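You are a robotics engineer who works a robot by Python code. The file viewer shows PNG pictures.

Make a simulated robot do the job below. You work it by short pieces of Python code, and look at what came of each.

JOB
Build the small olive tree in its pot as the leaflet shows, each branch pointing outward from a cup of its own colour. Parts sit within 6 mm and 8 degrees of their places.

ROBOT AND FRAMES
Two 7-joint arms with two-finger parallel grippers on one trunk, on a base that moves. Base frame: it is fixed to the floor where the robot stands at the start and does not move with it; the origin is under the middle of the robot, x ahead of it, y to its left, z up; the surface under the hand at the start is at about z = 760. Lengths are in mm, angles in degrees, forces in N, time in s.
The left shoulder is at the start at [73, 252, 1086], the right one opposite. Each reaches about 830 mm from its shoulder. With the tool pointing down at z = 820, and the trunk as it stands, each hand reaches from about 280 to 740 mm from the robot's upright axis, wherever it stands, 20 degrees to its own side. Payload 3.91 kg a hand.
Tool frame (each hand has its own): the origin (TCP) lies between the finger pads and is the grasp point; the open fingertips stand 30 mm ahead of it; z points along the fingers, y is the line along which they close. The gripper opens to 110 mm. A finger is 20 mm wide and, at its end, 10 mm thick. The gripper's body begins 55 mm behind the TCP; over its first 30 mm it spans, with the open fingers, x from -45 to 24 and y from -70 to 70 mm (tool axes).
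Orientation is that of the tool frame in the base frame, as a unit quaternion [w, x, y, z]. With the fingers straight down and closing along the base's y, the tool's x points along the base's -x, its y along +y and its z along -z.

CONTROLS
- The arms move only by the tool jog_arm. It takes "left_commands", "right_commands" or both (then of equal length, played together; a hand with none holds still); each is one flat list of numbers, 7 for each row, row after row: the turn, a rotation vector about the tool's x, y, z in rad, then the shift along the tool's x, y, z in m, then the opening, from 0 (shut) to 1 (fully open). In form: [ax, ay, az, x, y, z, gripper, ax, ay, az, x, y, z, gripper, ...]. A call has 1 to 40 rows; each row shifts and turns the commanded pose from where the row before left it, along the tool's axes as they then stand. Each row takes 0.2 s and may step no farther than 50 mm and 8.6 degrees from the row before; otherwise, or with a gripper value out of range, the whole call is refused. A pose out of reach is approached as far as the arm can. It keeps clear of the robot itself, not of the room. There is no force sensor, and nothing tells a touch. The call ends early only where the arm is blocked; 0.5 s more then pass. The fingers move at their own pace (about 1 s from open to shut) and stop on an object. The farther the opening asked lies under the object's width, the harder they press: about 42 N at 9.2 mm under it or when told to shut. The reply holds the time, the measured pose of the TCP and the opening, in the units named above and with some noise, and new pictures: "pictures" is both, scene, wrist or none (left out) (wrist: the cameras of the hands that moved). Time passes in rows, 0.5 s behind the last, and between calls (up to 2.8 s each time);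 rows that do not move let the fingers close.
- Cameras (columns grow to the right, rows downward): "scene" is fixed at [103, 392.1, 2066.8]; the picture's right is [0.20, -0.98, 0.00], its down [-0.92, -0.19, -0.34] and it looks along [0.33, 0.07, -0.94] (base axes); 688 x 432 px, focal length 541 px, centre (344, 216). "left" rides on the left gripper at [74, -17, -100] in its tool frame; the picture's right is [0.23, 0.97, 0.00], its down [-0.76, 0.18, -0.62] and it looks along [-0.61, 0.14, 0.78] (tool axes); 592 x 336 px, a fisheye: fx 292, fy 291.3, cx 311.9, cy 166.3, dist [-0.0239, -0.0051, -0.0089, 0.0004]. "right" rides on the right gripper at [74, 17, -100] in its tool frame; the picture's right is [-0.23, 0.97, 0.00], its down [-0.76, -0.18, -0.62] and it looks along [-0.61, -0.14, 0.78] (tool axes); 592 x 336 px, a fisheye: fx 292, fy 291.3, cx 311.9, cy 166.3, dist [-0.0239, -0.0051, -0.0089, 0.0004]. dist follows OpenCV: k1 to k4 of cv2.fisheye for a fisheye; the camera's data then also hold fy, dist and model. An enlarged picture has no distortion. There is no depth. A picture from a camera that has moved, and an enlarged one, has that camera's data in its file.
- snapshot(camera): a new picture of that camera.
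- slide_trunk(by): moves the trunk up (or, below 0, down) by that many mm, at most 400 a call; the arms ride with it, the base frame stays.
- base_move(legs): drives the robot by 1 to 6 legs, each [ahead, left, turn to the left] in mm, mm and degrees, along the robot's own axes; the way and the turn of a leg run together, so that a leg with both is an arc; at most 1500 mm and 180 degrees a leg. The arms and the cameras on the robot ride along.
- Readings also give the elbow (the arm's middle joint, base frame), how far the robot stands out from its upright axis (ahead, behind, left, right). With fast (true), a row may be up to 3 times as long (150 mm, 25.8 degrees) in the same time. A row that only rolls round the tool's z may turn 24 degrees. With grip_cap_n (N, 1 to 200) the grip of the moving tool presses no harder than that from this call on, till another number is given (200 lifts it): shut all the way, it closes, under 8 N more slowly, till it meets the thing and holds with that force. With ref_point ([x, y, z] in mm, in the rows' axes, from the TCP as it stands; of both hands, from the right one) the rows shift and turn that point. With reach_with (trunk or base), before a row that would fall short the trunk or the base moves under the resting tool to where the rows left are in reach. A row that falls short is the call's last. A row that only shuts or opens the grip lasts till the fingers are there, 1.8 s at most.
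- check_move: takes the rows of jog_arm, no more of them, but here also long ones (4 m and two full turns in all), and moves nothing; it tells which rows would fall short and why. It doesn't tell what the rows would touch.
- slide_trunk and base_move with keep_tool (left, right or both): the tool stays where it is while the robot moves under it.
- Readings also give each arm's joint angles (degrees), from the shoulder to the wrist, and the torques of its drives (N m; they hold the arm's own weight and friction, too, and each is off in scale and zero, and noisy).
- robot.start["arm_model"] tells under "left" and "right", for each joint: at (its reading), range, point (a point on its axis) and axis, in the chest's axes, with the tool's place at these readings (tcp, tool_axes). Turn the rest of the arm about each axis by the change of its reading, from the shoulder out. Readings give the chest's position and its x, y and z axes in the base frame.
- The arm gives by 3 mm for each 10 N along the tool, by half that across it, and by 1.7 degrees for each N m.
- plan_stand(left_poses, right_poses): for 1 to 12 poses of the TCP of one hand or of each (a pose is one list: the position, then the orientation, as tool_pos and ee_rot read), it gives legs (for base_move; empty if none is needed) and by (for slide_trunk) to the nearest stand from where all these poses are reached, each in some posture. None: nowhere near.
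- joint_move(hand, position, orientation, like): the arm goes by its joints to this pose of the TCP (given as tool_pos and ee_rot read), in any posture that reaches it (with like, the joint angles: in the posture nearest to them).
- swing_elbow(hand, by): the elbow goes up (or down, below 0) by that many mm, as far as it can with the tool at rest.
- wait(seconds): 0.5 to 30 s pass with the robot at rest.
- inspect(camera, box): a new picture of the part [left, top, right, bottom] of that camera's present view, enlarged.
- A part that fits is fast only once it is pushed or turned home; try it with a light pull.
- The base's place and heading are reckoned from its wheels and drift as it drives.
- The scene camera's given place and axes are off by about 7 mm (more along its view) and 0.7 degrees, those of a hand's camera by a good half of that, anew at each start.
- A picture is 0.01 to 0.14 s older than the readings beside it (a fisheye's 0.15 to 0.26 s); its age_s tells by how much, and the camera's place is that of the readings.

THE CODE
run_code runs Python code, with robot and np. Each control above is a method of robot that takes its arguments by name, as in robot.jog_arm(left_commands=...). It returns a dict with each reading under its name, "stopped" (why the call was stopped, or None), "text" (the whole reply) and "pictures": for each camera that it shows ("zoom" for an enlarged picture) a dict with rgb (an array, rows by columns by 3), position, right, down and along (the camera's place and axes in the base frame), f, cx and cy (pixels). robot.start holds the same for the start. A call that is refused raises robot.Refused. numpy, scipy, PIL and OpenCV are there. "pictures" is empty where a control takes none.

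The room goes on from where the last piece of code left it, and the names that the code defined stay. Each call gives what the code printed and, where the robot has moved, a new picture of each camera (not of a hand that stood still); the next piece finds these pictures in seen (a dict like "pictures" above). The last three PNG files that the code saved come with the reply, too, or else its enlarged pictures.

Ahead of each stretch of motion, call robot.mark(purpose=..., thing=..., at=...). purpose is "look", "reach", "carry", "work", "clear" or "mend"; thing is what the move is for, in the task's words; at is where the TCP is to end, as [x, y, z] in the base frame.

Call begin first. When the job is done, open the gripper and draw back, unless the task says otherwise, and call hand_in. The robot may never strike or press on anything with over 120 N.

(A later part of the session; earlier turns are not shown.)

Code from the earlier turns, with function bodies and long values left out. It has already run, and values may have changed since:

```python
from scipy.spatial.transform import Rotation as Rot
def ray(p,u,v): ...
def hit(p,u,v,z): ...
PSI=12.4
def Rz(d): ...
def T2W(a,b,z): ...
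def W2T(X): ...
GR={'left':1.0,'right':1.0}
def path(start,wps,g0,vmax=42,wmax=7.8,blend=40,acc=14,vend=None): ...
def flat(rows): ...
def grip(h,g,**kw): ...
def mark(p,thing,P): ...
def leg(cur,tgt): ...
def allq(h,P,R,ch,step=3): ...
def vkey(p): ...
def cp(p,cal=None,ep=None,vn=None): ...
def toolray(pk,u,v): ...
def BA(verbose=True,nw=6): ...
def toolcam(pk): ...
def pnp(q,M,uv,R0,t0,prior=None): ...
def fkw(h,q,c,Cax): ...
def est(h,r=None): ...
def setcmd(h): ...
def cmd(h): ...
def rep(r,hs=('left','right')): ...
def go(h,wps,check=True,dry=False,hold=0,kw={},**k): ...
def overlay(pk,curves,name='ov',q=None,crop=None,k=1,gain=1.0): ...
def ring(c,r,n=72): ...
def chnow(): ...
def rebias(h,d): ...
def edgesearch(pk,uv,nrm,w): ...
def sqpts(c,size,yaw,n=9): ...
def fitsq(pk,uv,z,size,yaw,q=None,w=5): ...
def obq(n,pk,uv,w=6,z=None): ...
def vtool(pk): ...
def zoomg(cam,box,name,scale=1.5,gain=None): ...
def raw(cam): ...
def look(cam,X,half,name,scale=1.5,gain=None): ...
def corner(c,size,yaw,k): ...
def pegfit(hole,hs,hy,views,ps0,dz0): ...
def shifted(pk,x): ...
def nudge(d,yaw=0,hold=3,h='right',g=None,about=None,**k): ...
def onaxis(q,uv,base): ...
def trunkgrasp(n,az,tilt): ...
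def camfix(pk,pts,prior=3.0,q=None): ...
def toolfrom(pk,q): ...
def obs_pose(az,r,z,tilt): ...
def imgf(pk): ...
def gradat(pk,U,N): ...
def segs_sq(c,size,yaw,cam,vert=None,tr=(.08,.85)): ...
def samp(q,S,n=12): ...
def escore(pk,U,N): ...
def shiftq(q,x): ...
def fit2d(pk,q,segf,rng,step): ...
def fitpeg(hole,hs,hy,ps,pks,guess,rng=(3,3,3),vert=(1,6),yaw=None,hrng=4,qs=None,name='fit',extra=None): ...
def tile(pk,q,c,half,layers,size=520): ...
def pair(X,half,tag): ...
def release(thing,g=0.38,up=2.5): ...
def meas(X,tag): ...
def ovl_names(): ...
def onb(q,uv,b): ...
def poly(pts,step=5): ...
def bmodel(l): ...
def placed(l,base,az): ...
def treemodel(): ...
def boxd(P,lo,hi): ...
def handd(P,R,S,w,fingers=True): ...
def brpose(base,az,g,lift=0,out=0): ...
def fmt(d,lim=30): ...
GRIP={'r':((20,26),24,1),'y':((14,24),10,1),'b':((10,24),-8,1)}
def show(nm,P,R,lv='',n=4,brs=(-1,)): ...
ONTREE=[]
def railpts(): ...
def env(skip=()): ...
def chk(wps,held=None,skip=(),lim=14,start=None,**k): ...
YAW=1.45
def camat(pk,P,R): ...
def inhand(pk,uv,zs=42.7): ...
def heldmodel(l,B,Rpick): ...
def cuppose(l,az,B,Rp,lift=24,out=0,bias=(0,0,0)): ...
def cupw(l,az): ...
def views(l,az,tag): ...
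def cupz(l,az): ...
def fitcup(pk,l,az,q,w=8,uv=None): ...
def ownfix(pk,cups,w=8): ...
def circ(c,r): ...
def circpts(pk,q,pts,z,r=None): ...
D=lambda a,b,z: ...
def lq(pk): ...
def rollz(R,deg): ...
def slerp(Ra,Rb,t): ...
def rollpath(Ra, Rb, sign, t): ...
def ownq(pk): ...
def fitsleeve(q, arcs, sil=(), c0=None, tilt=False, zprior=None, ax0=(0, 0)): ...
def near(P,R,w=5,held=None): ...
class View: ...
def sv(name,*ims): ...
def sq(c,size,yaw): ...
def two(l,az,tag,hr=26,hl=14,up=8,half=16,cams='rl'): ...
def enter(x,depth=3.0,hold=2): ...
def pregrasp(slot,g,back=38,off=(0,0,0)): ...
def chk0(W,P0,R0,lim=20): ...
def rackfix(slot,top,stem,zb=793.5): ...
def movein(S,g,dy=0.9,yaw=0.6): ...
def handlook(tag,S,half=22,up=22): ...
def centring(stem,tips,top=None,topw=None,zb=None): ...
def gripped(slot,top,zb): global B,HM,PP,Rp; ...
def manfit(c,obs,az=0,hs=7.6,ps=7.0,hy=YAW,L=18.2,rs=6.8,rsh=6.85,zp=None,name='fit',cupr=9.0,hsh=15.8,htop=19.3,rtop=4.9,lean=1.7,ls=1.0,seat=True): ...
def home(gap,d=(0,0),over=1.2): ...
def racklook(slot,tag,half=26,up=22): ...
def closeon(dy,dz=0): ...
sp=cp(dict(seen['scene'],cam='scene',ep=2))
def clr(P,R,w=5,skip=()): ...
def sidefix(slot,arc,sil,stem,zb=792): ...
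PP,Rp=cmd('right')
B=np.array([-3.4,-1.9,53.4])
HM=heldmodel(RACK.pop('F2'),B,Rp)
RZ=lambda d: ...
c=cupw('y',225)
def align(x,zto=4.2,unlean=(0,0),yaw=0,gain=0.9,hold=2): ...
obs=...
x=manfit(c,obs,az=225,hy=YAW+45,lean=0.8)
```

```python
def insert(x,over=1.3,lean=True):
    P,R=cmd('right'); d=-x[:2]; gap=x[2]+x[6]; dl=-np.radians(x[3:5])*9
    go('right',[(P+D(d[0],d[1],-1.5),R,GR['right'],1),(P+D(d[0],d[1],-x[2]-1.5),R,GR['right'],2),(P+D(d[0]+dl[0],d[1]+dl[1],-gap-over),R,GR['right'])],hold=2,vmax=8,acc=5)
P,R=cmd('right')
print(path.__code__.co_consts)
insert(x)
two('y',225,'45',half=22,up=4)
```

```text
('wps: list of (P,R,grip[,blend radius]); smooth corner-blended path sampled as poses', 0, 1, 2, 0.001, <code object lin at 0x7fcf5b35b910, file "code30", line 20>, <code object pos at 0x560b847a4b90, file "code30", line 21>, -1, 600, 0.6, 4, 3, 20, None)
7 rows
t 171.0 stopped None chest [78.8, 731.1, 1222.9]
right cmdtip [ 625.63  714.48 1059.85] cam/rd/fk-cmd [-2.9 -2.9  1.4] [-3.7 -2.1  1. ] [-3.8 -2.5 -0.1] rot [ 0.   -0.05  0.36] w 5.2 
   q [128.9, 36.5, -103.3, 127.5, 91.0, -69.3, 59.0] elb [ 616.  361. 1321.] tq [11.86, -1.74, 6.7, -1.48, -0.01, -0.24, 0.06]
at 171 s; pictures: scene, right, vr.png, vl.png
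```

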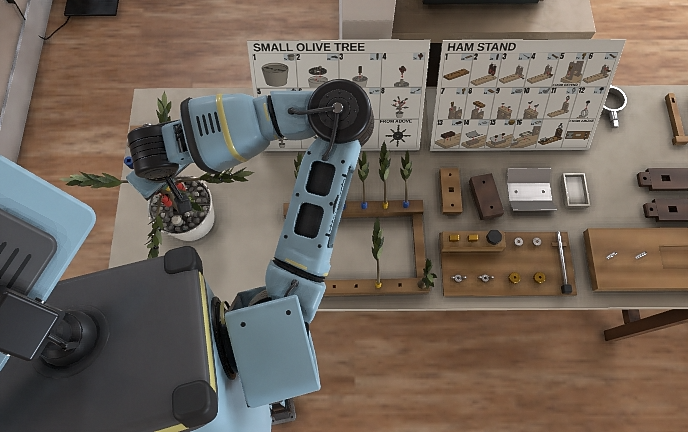

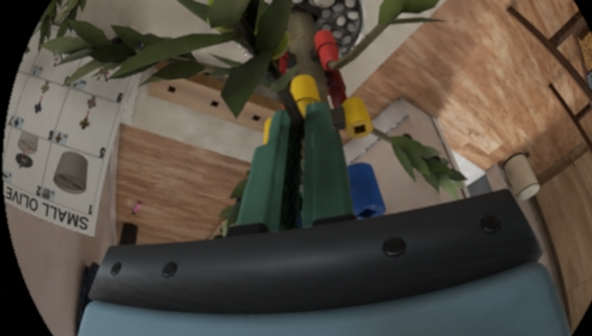

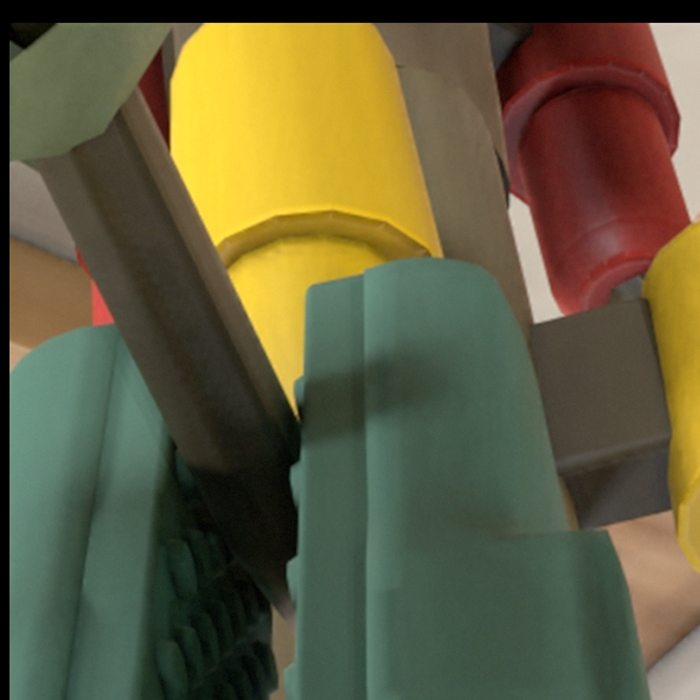

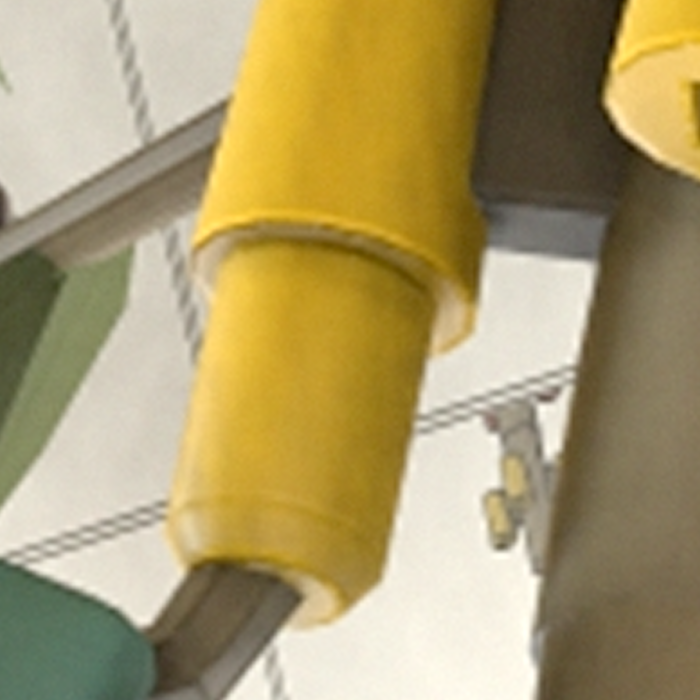

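```python
ONTREE.append(('y',225))
GRIP['y']=((15,25),14,1)
P0,R0=cmd('right')
biasF=np.array([-2.5,-3.0,1.5])
Pa,Rg=pregrasp('F5',GRIP['y'],off=(0.5,2.8,0))
W=[(P0-70*R0[:,2]+D(0,0,15),R0,0.17,30),
   (T2W(625,610,1175),slerp(R0,Rg,0.25),0.2,60),
   (T2W(580,440,1080),slerp(R0,Rg,0.75),0.2,80),
   (Pa-70*Rg[:,2]+D(-8,10,0),Rg,0.2,50),
   (Pa,Rg,0.2)]
chk0(W,P0,R0,28)
go('right',W,dry=True)
```

```text
19 rows; near: 0[fing:2 fingL:25] 1[fing:5 fingL:26] 2[fing:15] 17[fing:23 fingL:22] 18[bodyL:26 fing:17 fingL:20]
19 rows; CHECK: every row is in reach
at 171 s; pictures: scene
```

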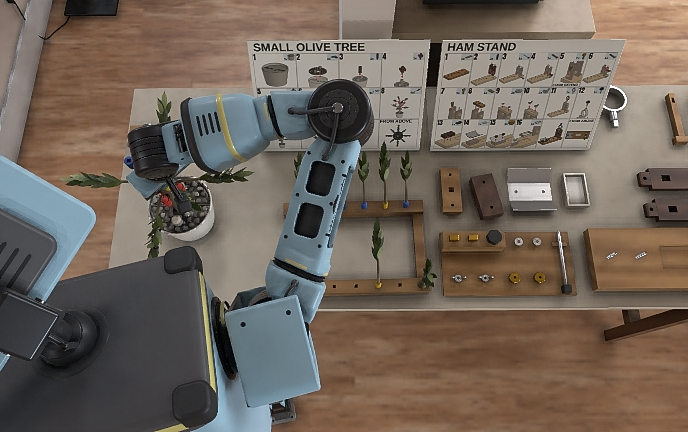

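```python
release('yellow branch 1',0.15,1.0)
mark('reach','yellow branch 2',Pa)
go('right',W,hold=2)
racklook('F5','46')
look('left',cupw('y',135)+[0,0,-40],75,'l46',1.2)
```

```text
None 16.5
21 rows
t 175.9 stopped None chest [76.8, 730.8, 1225.7]
right cmdtip [495.81 283.15 852.92] cam/rd/fk-cmd [-2.3 -3.8  2.9] [-3.  -3.4  3. ] [-3.5 -3.2  3.7] rot [0.02 0.07 0.24] w 22.3 
   q [113.5, 110.6, -126.6, 129.0, 76.6, -80.5, 34.6] elb [ 305.  130. 1191.] tq [-0.07, -1.73, 6.59, 1.9, 0.34, -0.51, -0.04]
at 176 s; pictures: scene, right, vr.png, l46.png
```

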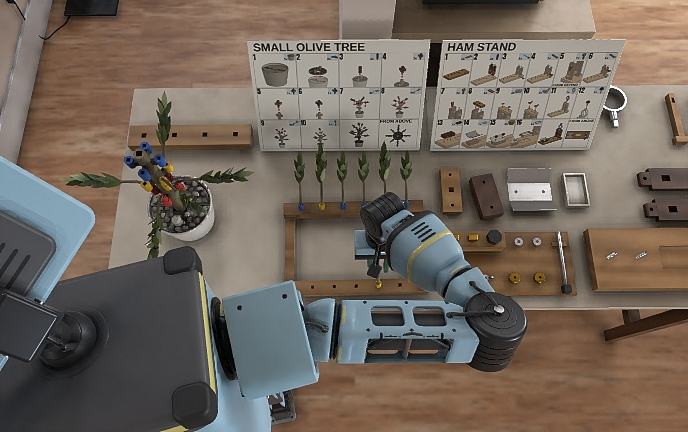

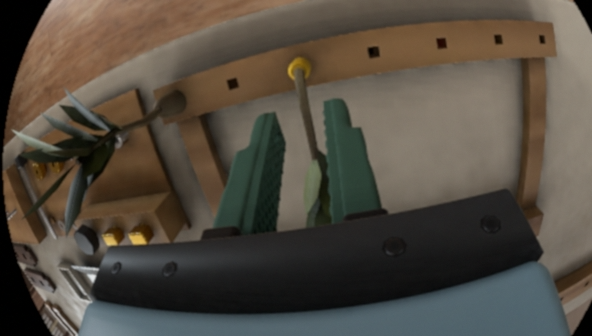

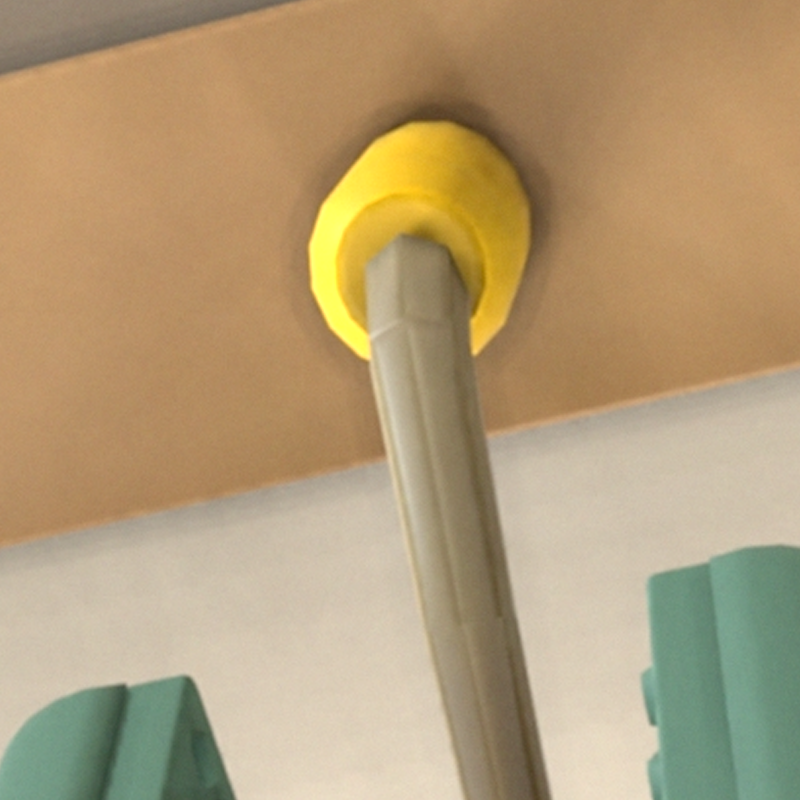

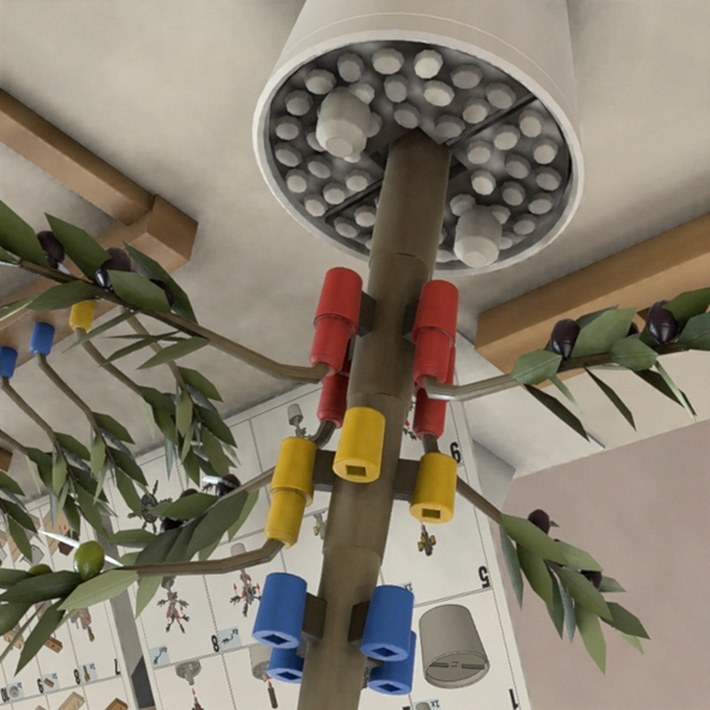

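```python
S=rackfix('F5',(411,268),[(420,335,28),(447,500,33),(502,790,36.3)],zb=791)
movein(S,GRIP['y'],dy=0.6)
handlook('47',S)
```

```text
sleeve [ 4.69  3.92 -3.  ]
 stem [ 3.3  0.7 28. ]
 stem [12.8  0.6 33. ]
 stem [31.   0.3 36.3]
5 rows
t 177.4 stopped None chest [76.9, 730.9, 1225.7]
right cmdtip [488.29 283.68 814.54] cam/rd/fk-cmd [-0.3 -2.5  3.8] [-0.4 -2.8  3.9] [-1.2 -2.5  3.6] rot [-0.3  -0.07  0.28] w 17.5 
   q [102.5, 104.5, -126.6, 126.0, 74.1, -68.7, 37.7] elb [ 337.  131. 1210.] tq [0.65, 0.56, 5.55, 1.47, 0.31, -0.35, 0.01]
at 177 s; pictures: scene, right, vr.png
```

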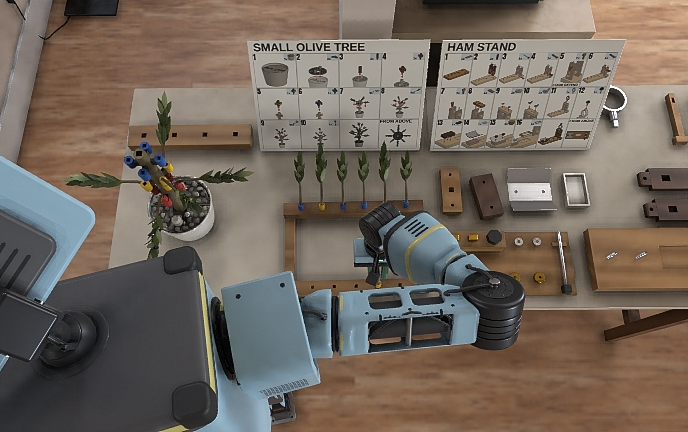

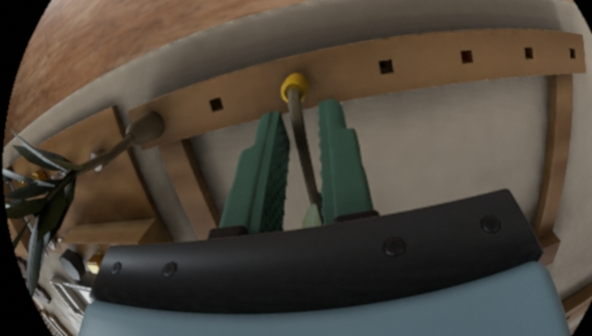

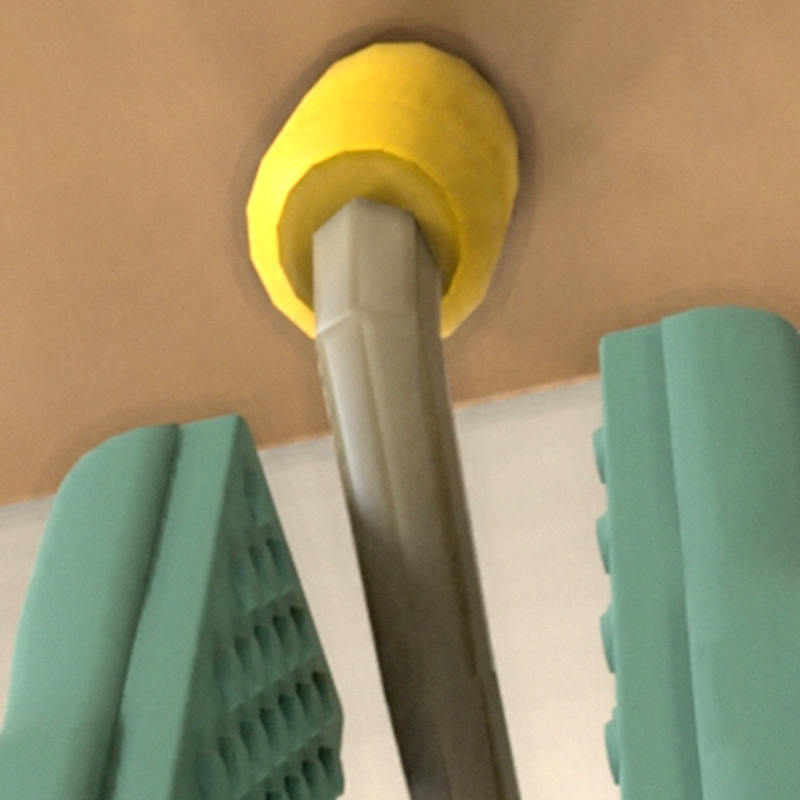

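```python
dy=centring([(405,500,32),(435,660,34.8),(462,780,35.8)],[(240,415),(603,335)],top=(369,240),zb=790.3)
closeon(dy)
handlook('48',S)
```

```text
tips [[  8.7 -12.2  30. ]
 [  8.8   7.9  30. ]] centre -2.15
 stem [ 5.2 -3.7 23.3]
 stem [-1.8 -3.7 18.7]
 stem [-7.9 -3.8 16.1]
B [ 8.57 -4.12 57.12]
stem - centre -1.57
t 178.1 stopped None chest [76.8, 730.9, 1225.7]
right cmdtip [488.31 282.1  814.54] cam/rd/fk-cmd [ 0.4 -3.4  4.4] [-0.5 -2.8  4.1] [-1.8 -2.9  3.4] rot [-0.22 -0.06  0.27] w 4.8 
   q [102.4, 104.7, -126.5, 125.7, 74.4, -68.7, 37.2] elb [ 334.  131. 1208.] tq [0.54, 1.78, 6.07, 1.79, 0.22, -0.55, -0.04]
at 178 s; pictures: scene, right, vr.png
```

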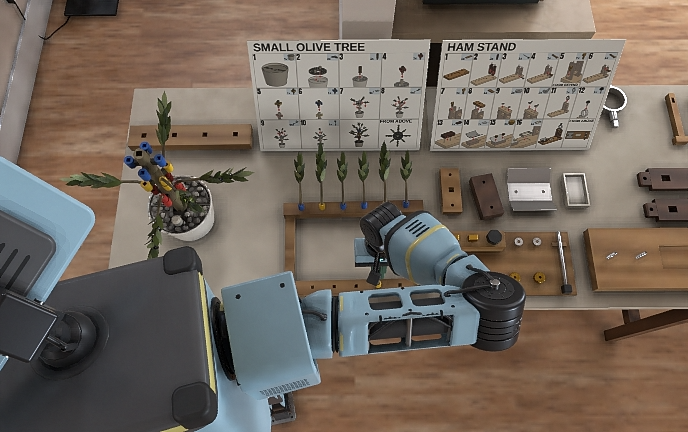

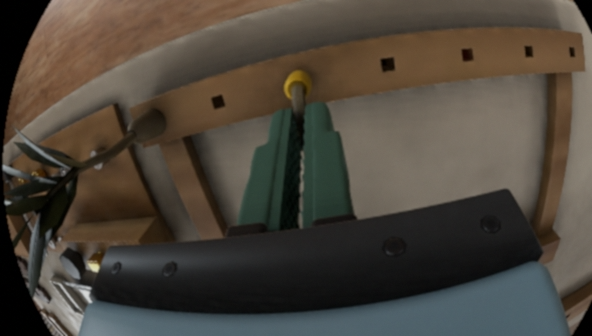

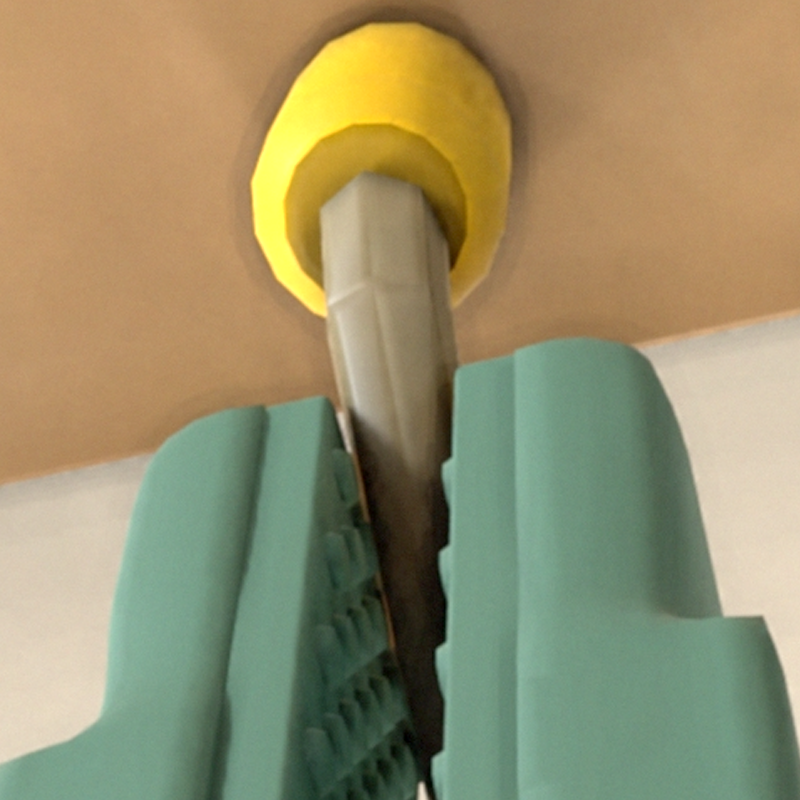

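```python
gripped('F5',(376,214),790.5)
def cup2(l,az,lift,out,bias,unlean=1.6):
    Pc,Rc=cuppose(l,az,B,Rp,lift=lift,out=out,bias=bias)
    a=np.radians(az+YAW); u=unlean*np.array([np.cos(a),np.sin(a)])
    Rr=Rot.from_rotvec(Rz(PSI)@np.radians([u[1],-u[0],0])).as_matrix(); sb=Pc+Rc@B
    return sb+Rr@(Pc-sb),Rr@Rc
P,R=PP,Rp
bias=(-3.5,-4.0,0.5)
Pc,Rc=cup2('y',315,24.5,1.5,bias)
Po,Ro=cup2('y',315,28,38,bias)
print(W2T(Pc),W2T(Po))
RZ=lambda d: Rz(d)@Rp
W=[(P+[0,0,34],R,0,12),(P+D(30,50,170),RZ(-6),0,70),(T2W(680,560,1140),RZ(-30),0,70),(Po+D(12,-30,10),Rc,0,30),(Po,Rc,0,20),(Pc,Rc,0)]
chk(W,held=HM,lim=30)
```

```text
B [ 9.88 -1.8  57.24]
[ 694.49  712.4  1117.84] [ 720.94  687.25 1121.34]
20 rows; near: 0[bodyL:18 fing:28 held:-8] 1[bodyL:18 held:-2] 2[held:20] 11[heldL:19] 12[heldL:13] 13[heldL:9] 14[heldL:17] 17[fing:26 held:12] 18[fing:12 held:3] 19[fing:7 held:3]
every row is in reach
at 178 s; pictures: scene
```

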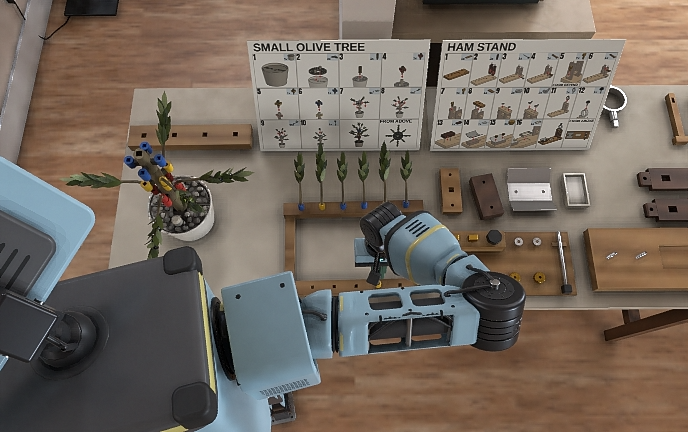

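```python
r=robot.snapshot(camera='left'); lp=cp(dict(r['pictures']['left'],cam='left',ep=2))
o1,d1=ray(sp,248,41); o2,d2=ray(lp,327,189.5)
A=np.c_[d1,-d2]; t=np.linalg.lstsq(A,o2-o1,rcond=None)[0]; print(W2T(o1+t[0]*d1),W2T(o2+t[1]*d2), W2T(hit(sp,258,151,762)))
W=[(P+[0,0,34],R,0,12),(P+D(35,45,170),RZ(-6),0,70),(T2W(712,555,1140),RZ(-32),0,70),(Po+D(14,-28,8),Rc,0,30),(Po,Rc,0,20),(Pc,Rc,0)]
chk(W,held=HM,lim=30)
```

```text
[ 991.48  570.45 1024.12] [ 994.99  573.22 1027.43] [841.65 581.06 762.  ]
20 rows; near: 0[bodyL:18 fing:28 held:-8] 1[bodyL:18 held:-2] 2[held:21] 11[heldL:24] 12[heldL:18] 13[heldL:15] 17[fing:26 held:13] 18[fing:13 held:3] 19[fing:7 held:3]
every row is in reach
at 178 s; pictures: scene
```

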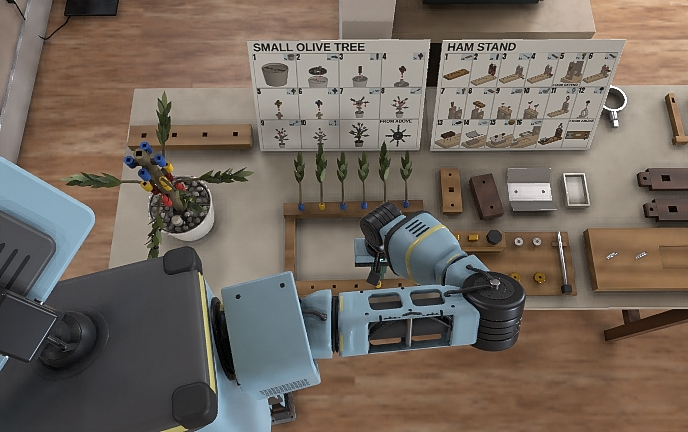

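```python
mark('carry','yellow branch 2',Pc)
go('right',W,hold=3)
two('y',315,'49',hr=38,half=18,up=10)
```

```text
23 rows
t 182.8 stopped None chest [78.9, 731.6, 1223.7]
right cmdtip [ 689.82  716.84 1088.54] cam/rd/fk-cmd [-1.9 -4.1  1.3] [-0.9 -3.1  0.3] [-1.7 -3.9 -0.3] rot [-0.15  0.07  0.34] w 4.8 
   q [118.8, 32.5, -91.9, 97.1, 111.3, -87.0, 122.3] elb [ 638.  387. 1278.] tq [15.76, -0.52, 8.56, -2.11, 0.33, -0.2, -0.11]
at 183 s; pictures: scene, right, vr.png, vl.png
```

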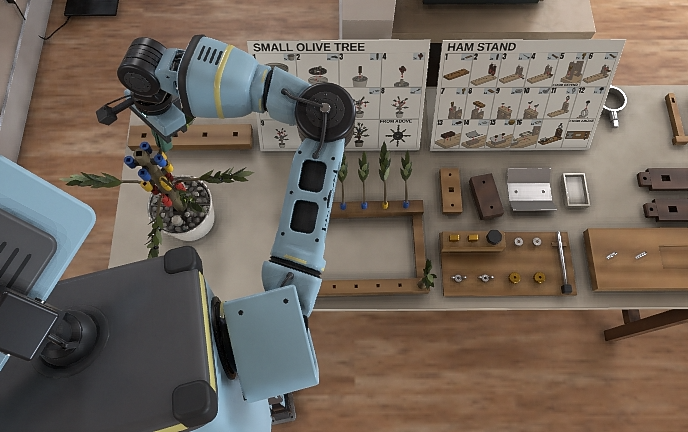

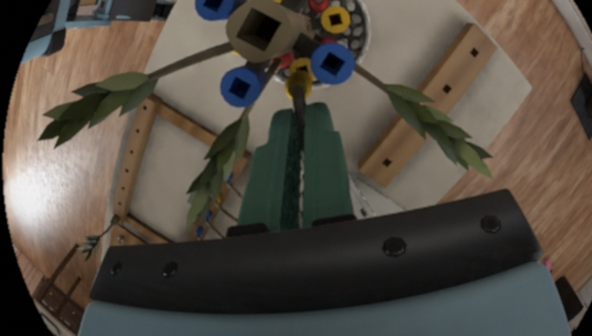

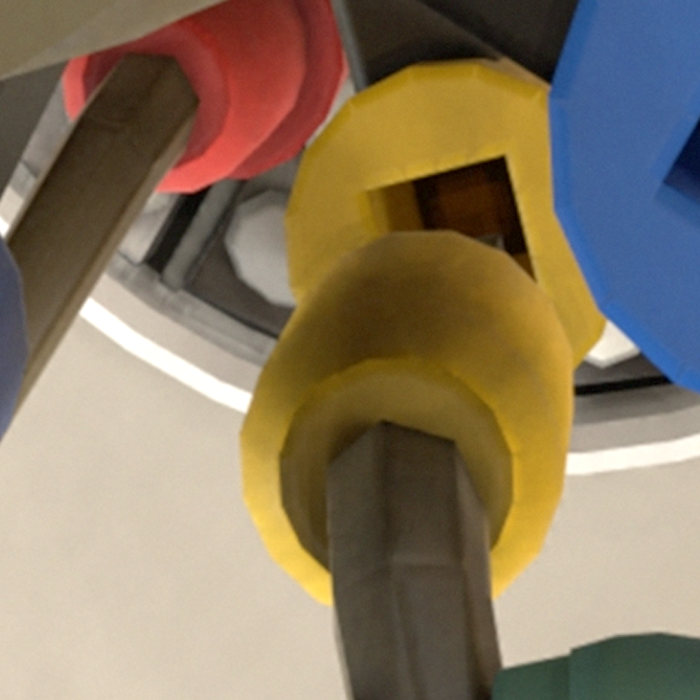

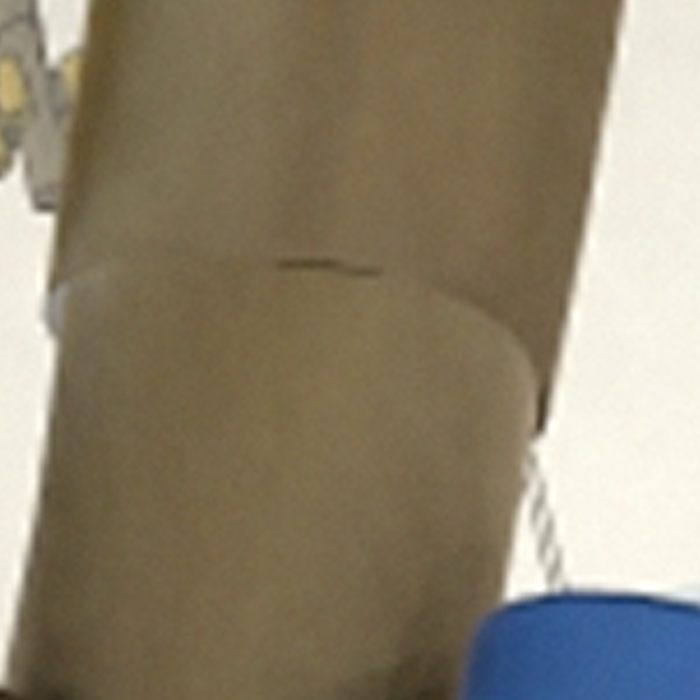

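```python
c=cupw('y',315)
obs={'r':dict(hole=[(365,191),(506,155)],hedge=[(533,275)],cup=[(296,297),(286,225),(307,150),(352,96),(417,63),(485,62),(545,92),(604,325),(585,360)],
  arc=[(310,290),(345,254),(390,233),(445,230),(495,247),(535,282),(565,328)],
  top=[(328,568),(295,530),(279,475),(290,420),(322,380),(370,359),(420,358),(465,382),(500,425),(513,480),(503,530)],
  shoulder=[(328,603),(272,560),(243,500),(240,435),(546,540),(520,577),(497,597)],tip=[(502,237)])}
x=manfit(c,obs,az=315,hy=YAW+45,lean=0.5,L=17.9,zp=(6.6,0.7),rs=6.9,rsh=7.0,rtop=5.05,cupr=9.15)
```

```text
chamfer top - hole (a,b,z) [ 1.82 -1.98  6.85] sd [0.18 0.22 0.76] lean a,b [ 1.1 -0.6] yaw -0.9 L 17.9 r top/base/sh/cup [5.01 7.08 7.23 9.17] cost 7.9 gap to seat 24.8
  r camera off [-1.8 -5.6  1.1]
at 183 s; pictures: fit.png
```

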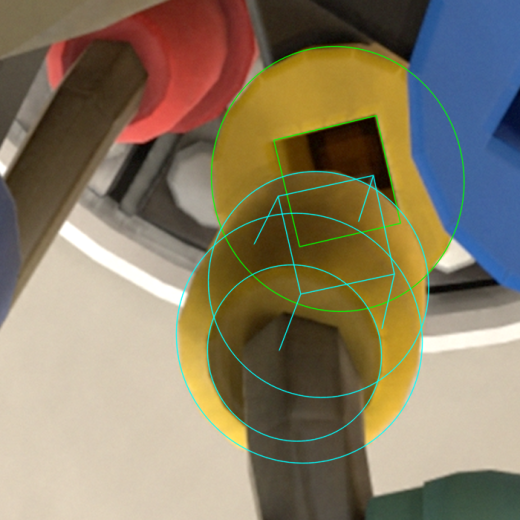

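```python
align(x,zto=4.6,gain=0.9)
two('y',315,'50',hr=38,half=18,up=10,cams='r')
```

```text
3 rows
t 183.6 stopped None chest [78.9, 731.5, 1223.7]
right cmdtip [ 688.18  718.62 1086.29] cam/rd/fk-cmd [-2.8 -3.9  1. ] [-0.6 -3.   1.2] [-1.8 -2.5  0.1] rot [-0.21  0.04  0.31] w 4.8 
   q [118.6, 32.1, -91.9, 97.2, 111.1, -86.7, 122.7] elb [ 635.  387. 1279.] tq [15.96, -1.26, 7.96, -2.26, 0.26, -0.07, 0.02]
at 184 s; pictures: scene, vr.png
```

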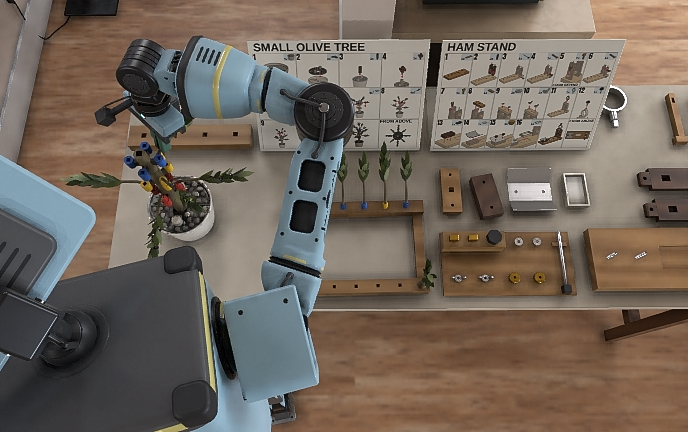

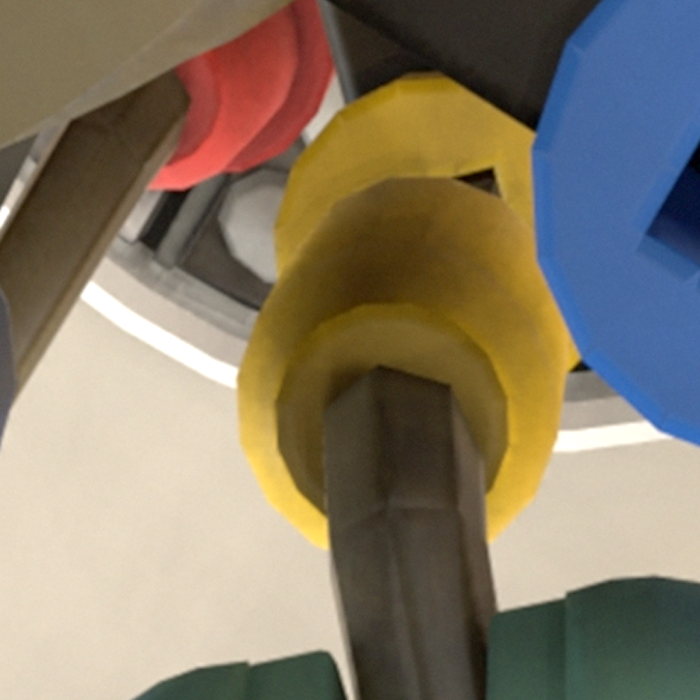

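```python
obs={'r':dict(hole=[(494,167)],hedge=[(456,177)],cup=[(278,275),(275,232),(295,163),(340,110),(405,75),(578,360)],
  arc=[(305,238),(340,200),(388,179),(442,177),(492,194),(532,229),(560,275)],
  top=[(325,515),(292,477),(276,422),(287,367),(319,327),(367,305),(417,305),(462,329),(496,372),(509,427),(500,477)],
  shoulder=[(325,550),(268,507),(240,447),(237,382),(542,487),(517,523),(492,543)],tip=[(498,184)])}
x=manfit(c,obs,az=315,hy=YAW+45,lean=0.8,L=17.9,zp=(4.7,0.7),rs=6.9,rsh=7.0,rtop=5.05,cupr=9.15)
```

```text
chamfer top - hole (a,b,z) [0.31 0.71 4.95] sd [0.19 0.23 0.76] lean a,b [ 1.3 -0.6] yaw -1.4 L 17.9 r top/base/sh/cup [5.02 7.09 7.24 9.13] cost 6.2 gap to seat 22.9
  r camera off [-1.7 -4.7  0.9]
at 184 s; pictures: fit.png
```

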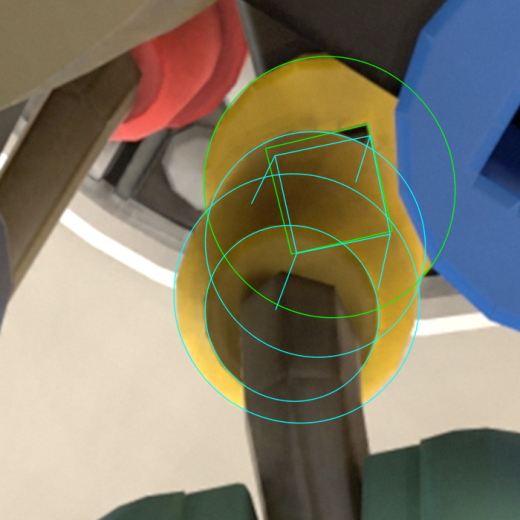

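```python
x2=x.copy(); x2[1]=0.4
enter(x2,depth=3.5)
two('y',315,'51',hr=38,half=18,up=10,cams='r')
```

```text
4 rows
t 184.5 stopped None chest [78.8, 731.6, 1223.7]
right cmdtip [ 687.87  718.22 1077.84] cam/rd/fk-cmd [-2.1 -2.5  0.5] [-3.7 -1.6  0.3] [-2.3 -2.1  0.1] rot [-0.14  0.05  0.38] w 4.8 
   q [117.8, 32.3, -92.2, 97.8, 110.3, -85.9, 122.9] elb [ 636.  385. 1276.] tq [16.32, -0.12, 8.84, -1.08, 0.43, -0.08, -0.04]
at 185 s; pictures: scene, right, vr.png
```

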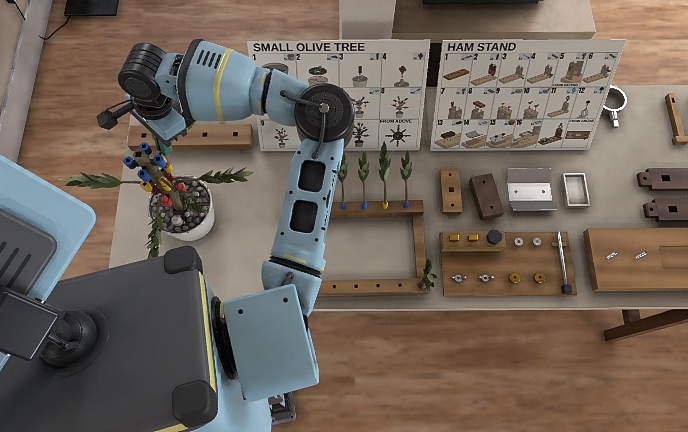

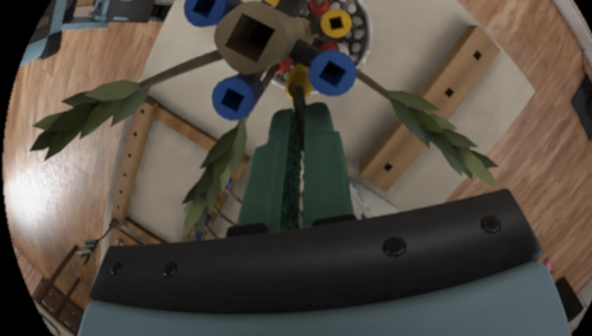

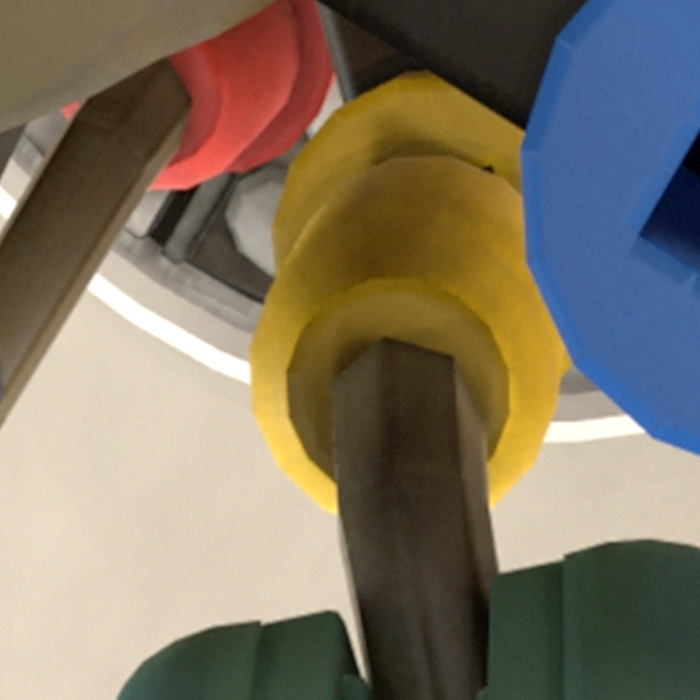

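```python
home(14.4,(-0.1,0.15),1.6)
two('y',315,'52',hr=38,half=18,up=10,cams='r')
```

```text
4 rows
t 185.7 stopped None chest [78.7, 731.4, 1223.8]
right cmdtip [ 687.77  718.37 1061.84] cam/rd/fk-cmd [-2.6 -2.9  2.9] [-2.1 -2.4  2.7] [-2.3 -2.   2.1] rot [-0.08 -0.04  0.37] w 4.8 
   q [116.4, 32.5, -92.7, 98.4, 108.9, -84.6, 123.1] elb [ 636.  385. 1270.] tq [14.25, -1.17, 7.08, -0.62, 0.41, 0.0, -0.05]
at 186 s; pictures: scene, right, vr.png
```

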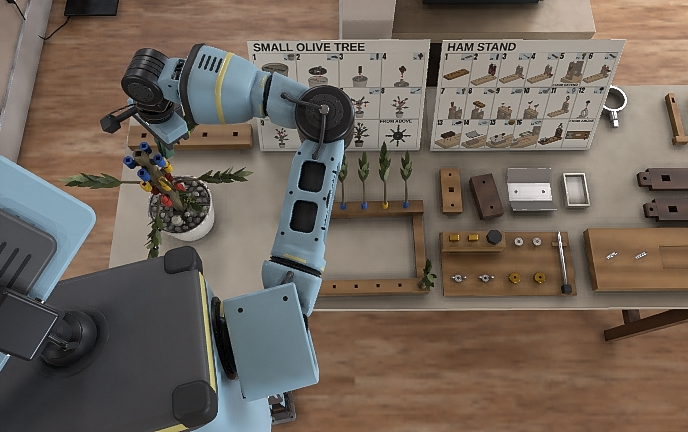

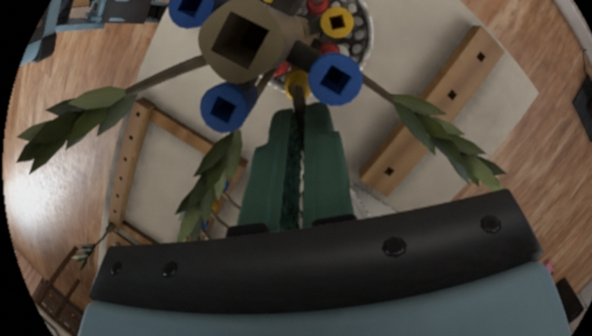

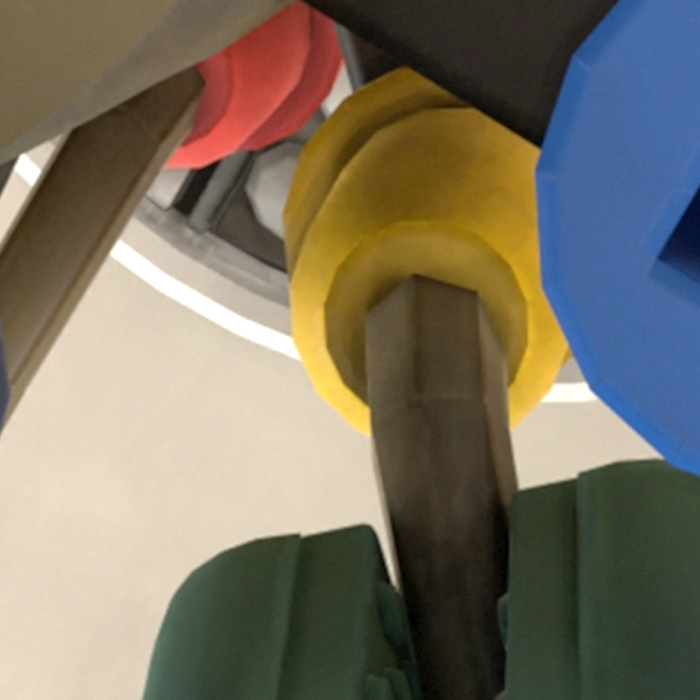

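```python
ONTREE.append(('y',315))
GRIP['y']=((15,25),12,1)
P0,R0=cmd('right')
biasF=np.array([-2.5,-3.0,2.0])
Pa,Rg=pregrasp('B2',GRIP['y'],off=(1.0,1.5,0))
W=[(P0-70*R0[:,2]+D(0,0,20),R0,0.17,30),
   (T2W(690,590,1165),slerp(R0,Rg,0.3),0.2,60),
   (Pa-90*Rg[:,2]+D(-20,20,10),Rg,0.2,70),
   (Pa,Rg,0.2)]
chk0(W,P0,R0,28)
go('right',W,dry=True)
```

```text
17 rows; near: 0[bumpL:24 fing:0 fingL:22] 1[fing:5 fingL:23] 2[fing:16] 8[fingL:24] 9[fingL:20] 13[fingL:26] 14[fingL:21] 15[fing:23 fingL:20] 16[fing:18 fingL:18]
17 rows; CHECK: every row is in reach
at 186 s; pictures: scene
```

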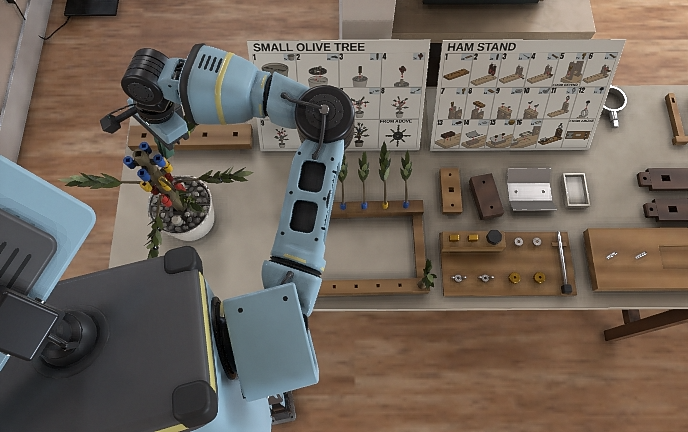

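```python
release('yellow branch 2',0.15,1.5)
mark('reach','yellow branch 3',Pa)
go('right',W,hold=2)
racklook('B2','53')
```

```text
None 16.0
19 rows
t 190.4 stopped None chest [78.9, 731.7, 1223.8]
right cmdtip [693.07 414.64 852.7 ] cam/rd/fk-cmd [-0.5 -2.8  1.8] [-1.6 -1.9  1.5] [-1.4 -2.2  0.8] rot [-0.11  0.02  0.15] w 21.9 
   q [94.5, 68.0, -100.8, 102.1, 89.7, -77.7, 47.2] elb [ 532.  211. 1181.] tq [11.22, 1.74, 7.98, 1.74, 0.3, -0.49, -0.02]
at 190 s; pictures: scene, right, vr.png
```

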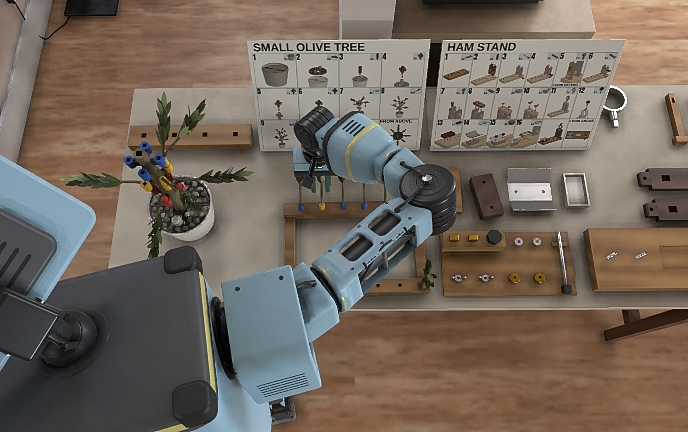

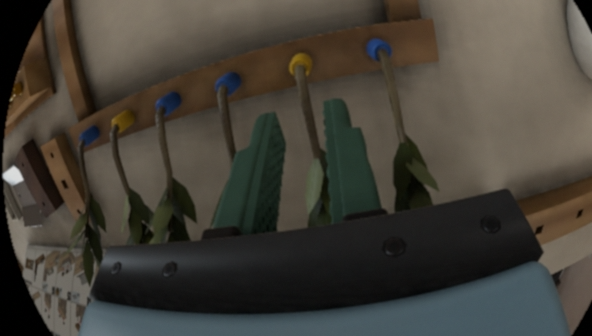

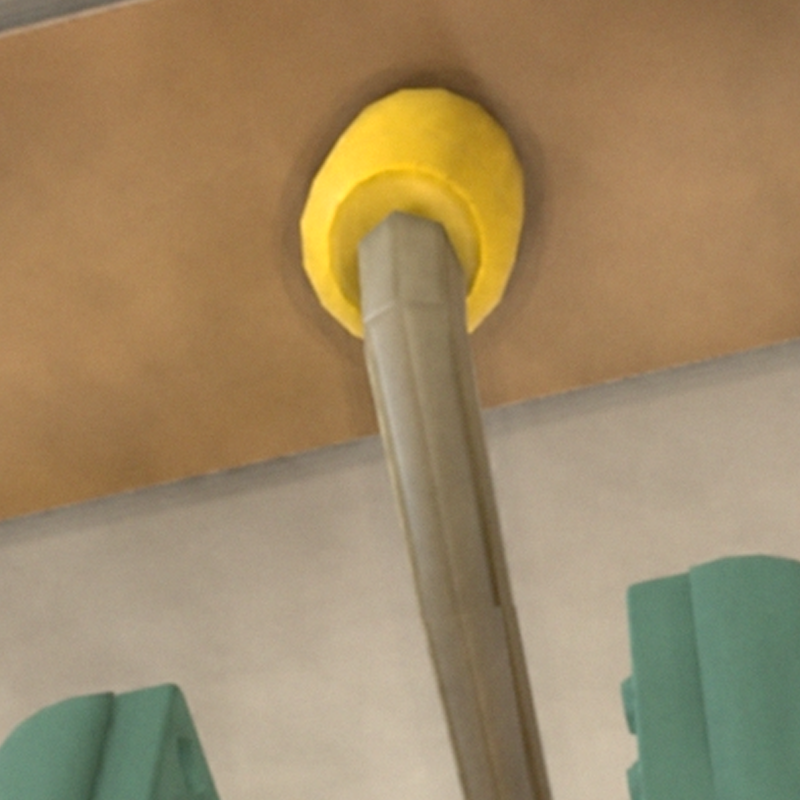

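```python
S=rackfix('B2',(405,244),[(415,312,28),(447,500,33.5),(503,790,36.3)],zb=792.5)
movein(S,GRIP['y'],dy=0.5)
handlook('54',S)
```

```text
sleeve [ 3.15  4.1  -1.5 ]
 stem [ 3.1  0.6 28. ]
 stem [13.7  0.6 33.5]
 stem [32.   0.3 36.3]
5 rows
t 192.0 stopped None chest [78.8, 731.6, 1223.8]
right cmdtip [684.81 416.55 816.03] cam/rd/fk-cmd [-0.3 -3.8  1.7] [-1.1 -3.3  1.2] [-1.7 -2.8  1.4] rot [-0.25  0.01  0.19] w 15.7 
   q [92.0, 66.4, -104.0, 100.7, 87.9, -72.5, 47.7] elb [ 537.  219. 1170.] tq [10.54, 2.68, 7.61, 0.57, 0.35, -0.44, -0.05]
at 192 s; pictures: scene, right, vr.png
```

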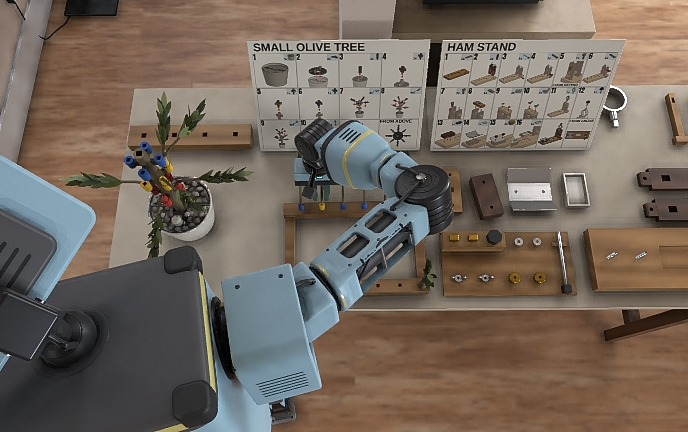

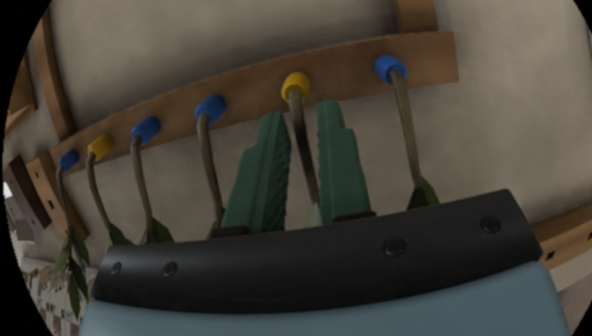

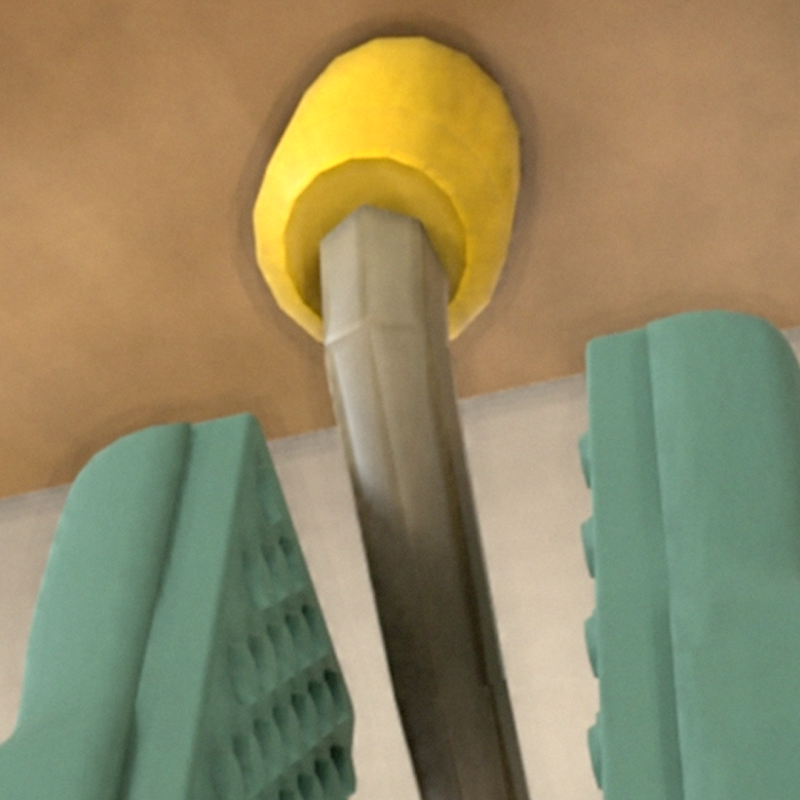

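```python
dy=centring([(414,500,32),(444,660,34.8),(469,780,35.8)],[(250,413),(589,340)],top=(376,247),zb=792.5)
closeon(dy)
handlook('55',S)
```

```text
tips [[  8.8 -11.6  30. ]
 [  8.7   7.2  30. ]] centre -2.20
 stem [ 5.6 -3.  22.5]
 stem [-1.6 -3.1 18.1]
 stem [-7.8 -3.3 15.8]
B [ 9.33 -3.59 56.04]
stem - centre -0.94
t 192.8 stopped None chest [78.8, 731.7, 1223.8]
right cmdtip [684.82 415.61 816.03] cam/rd/fk-cmd [-0.2 -3.2  1.9] [-1.4 -2.4  1.9] [-1.2 -1.8  2. ] rot [-0.17 -0.02  0.17] w 5.0 
   q [92.0, 66.5, -103.9, 100.7, 88.0, -72.4, 47.5] elb [ 534.  216. 1171.] tq [10.17, 3.51, 7.9, 1.17, 0.23, -0.54, -0.05]
at 193 s; pictures: scene, right, vr.png
```

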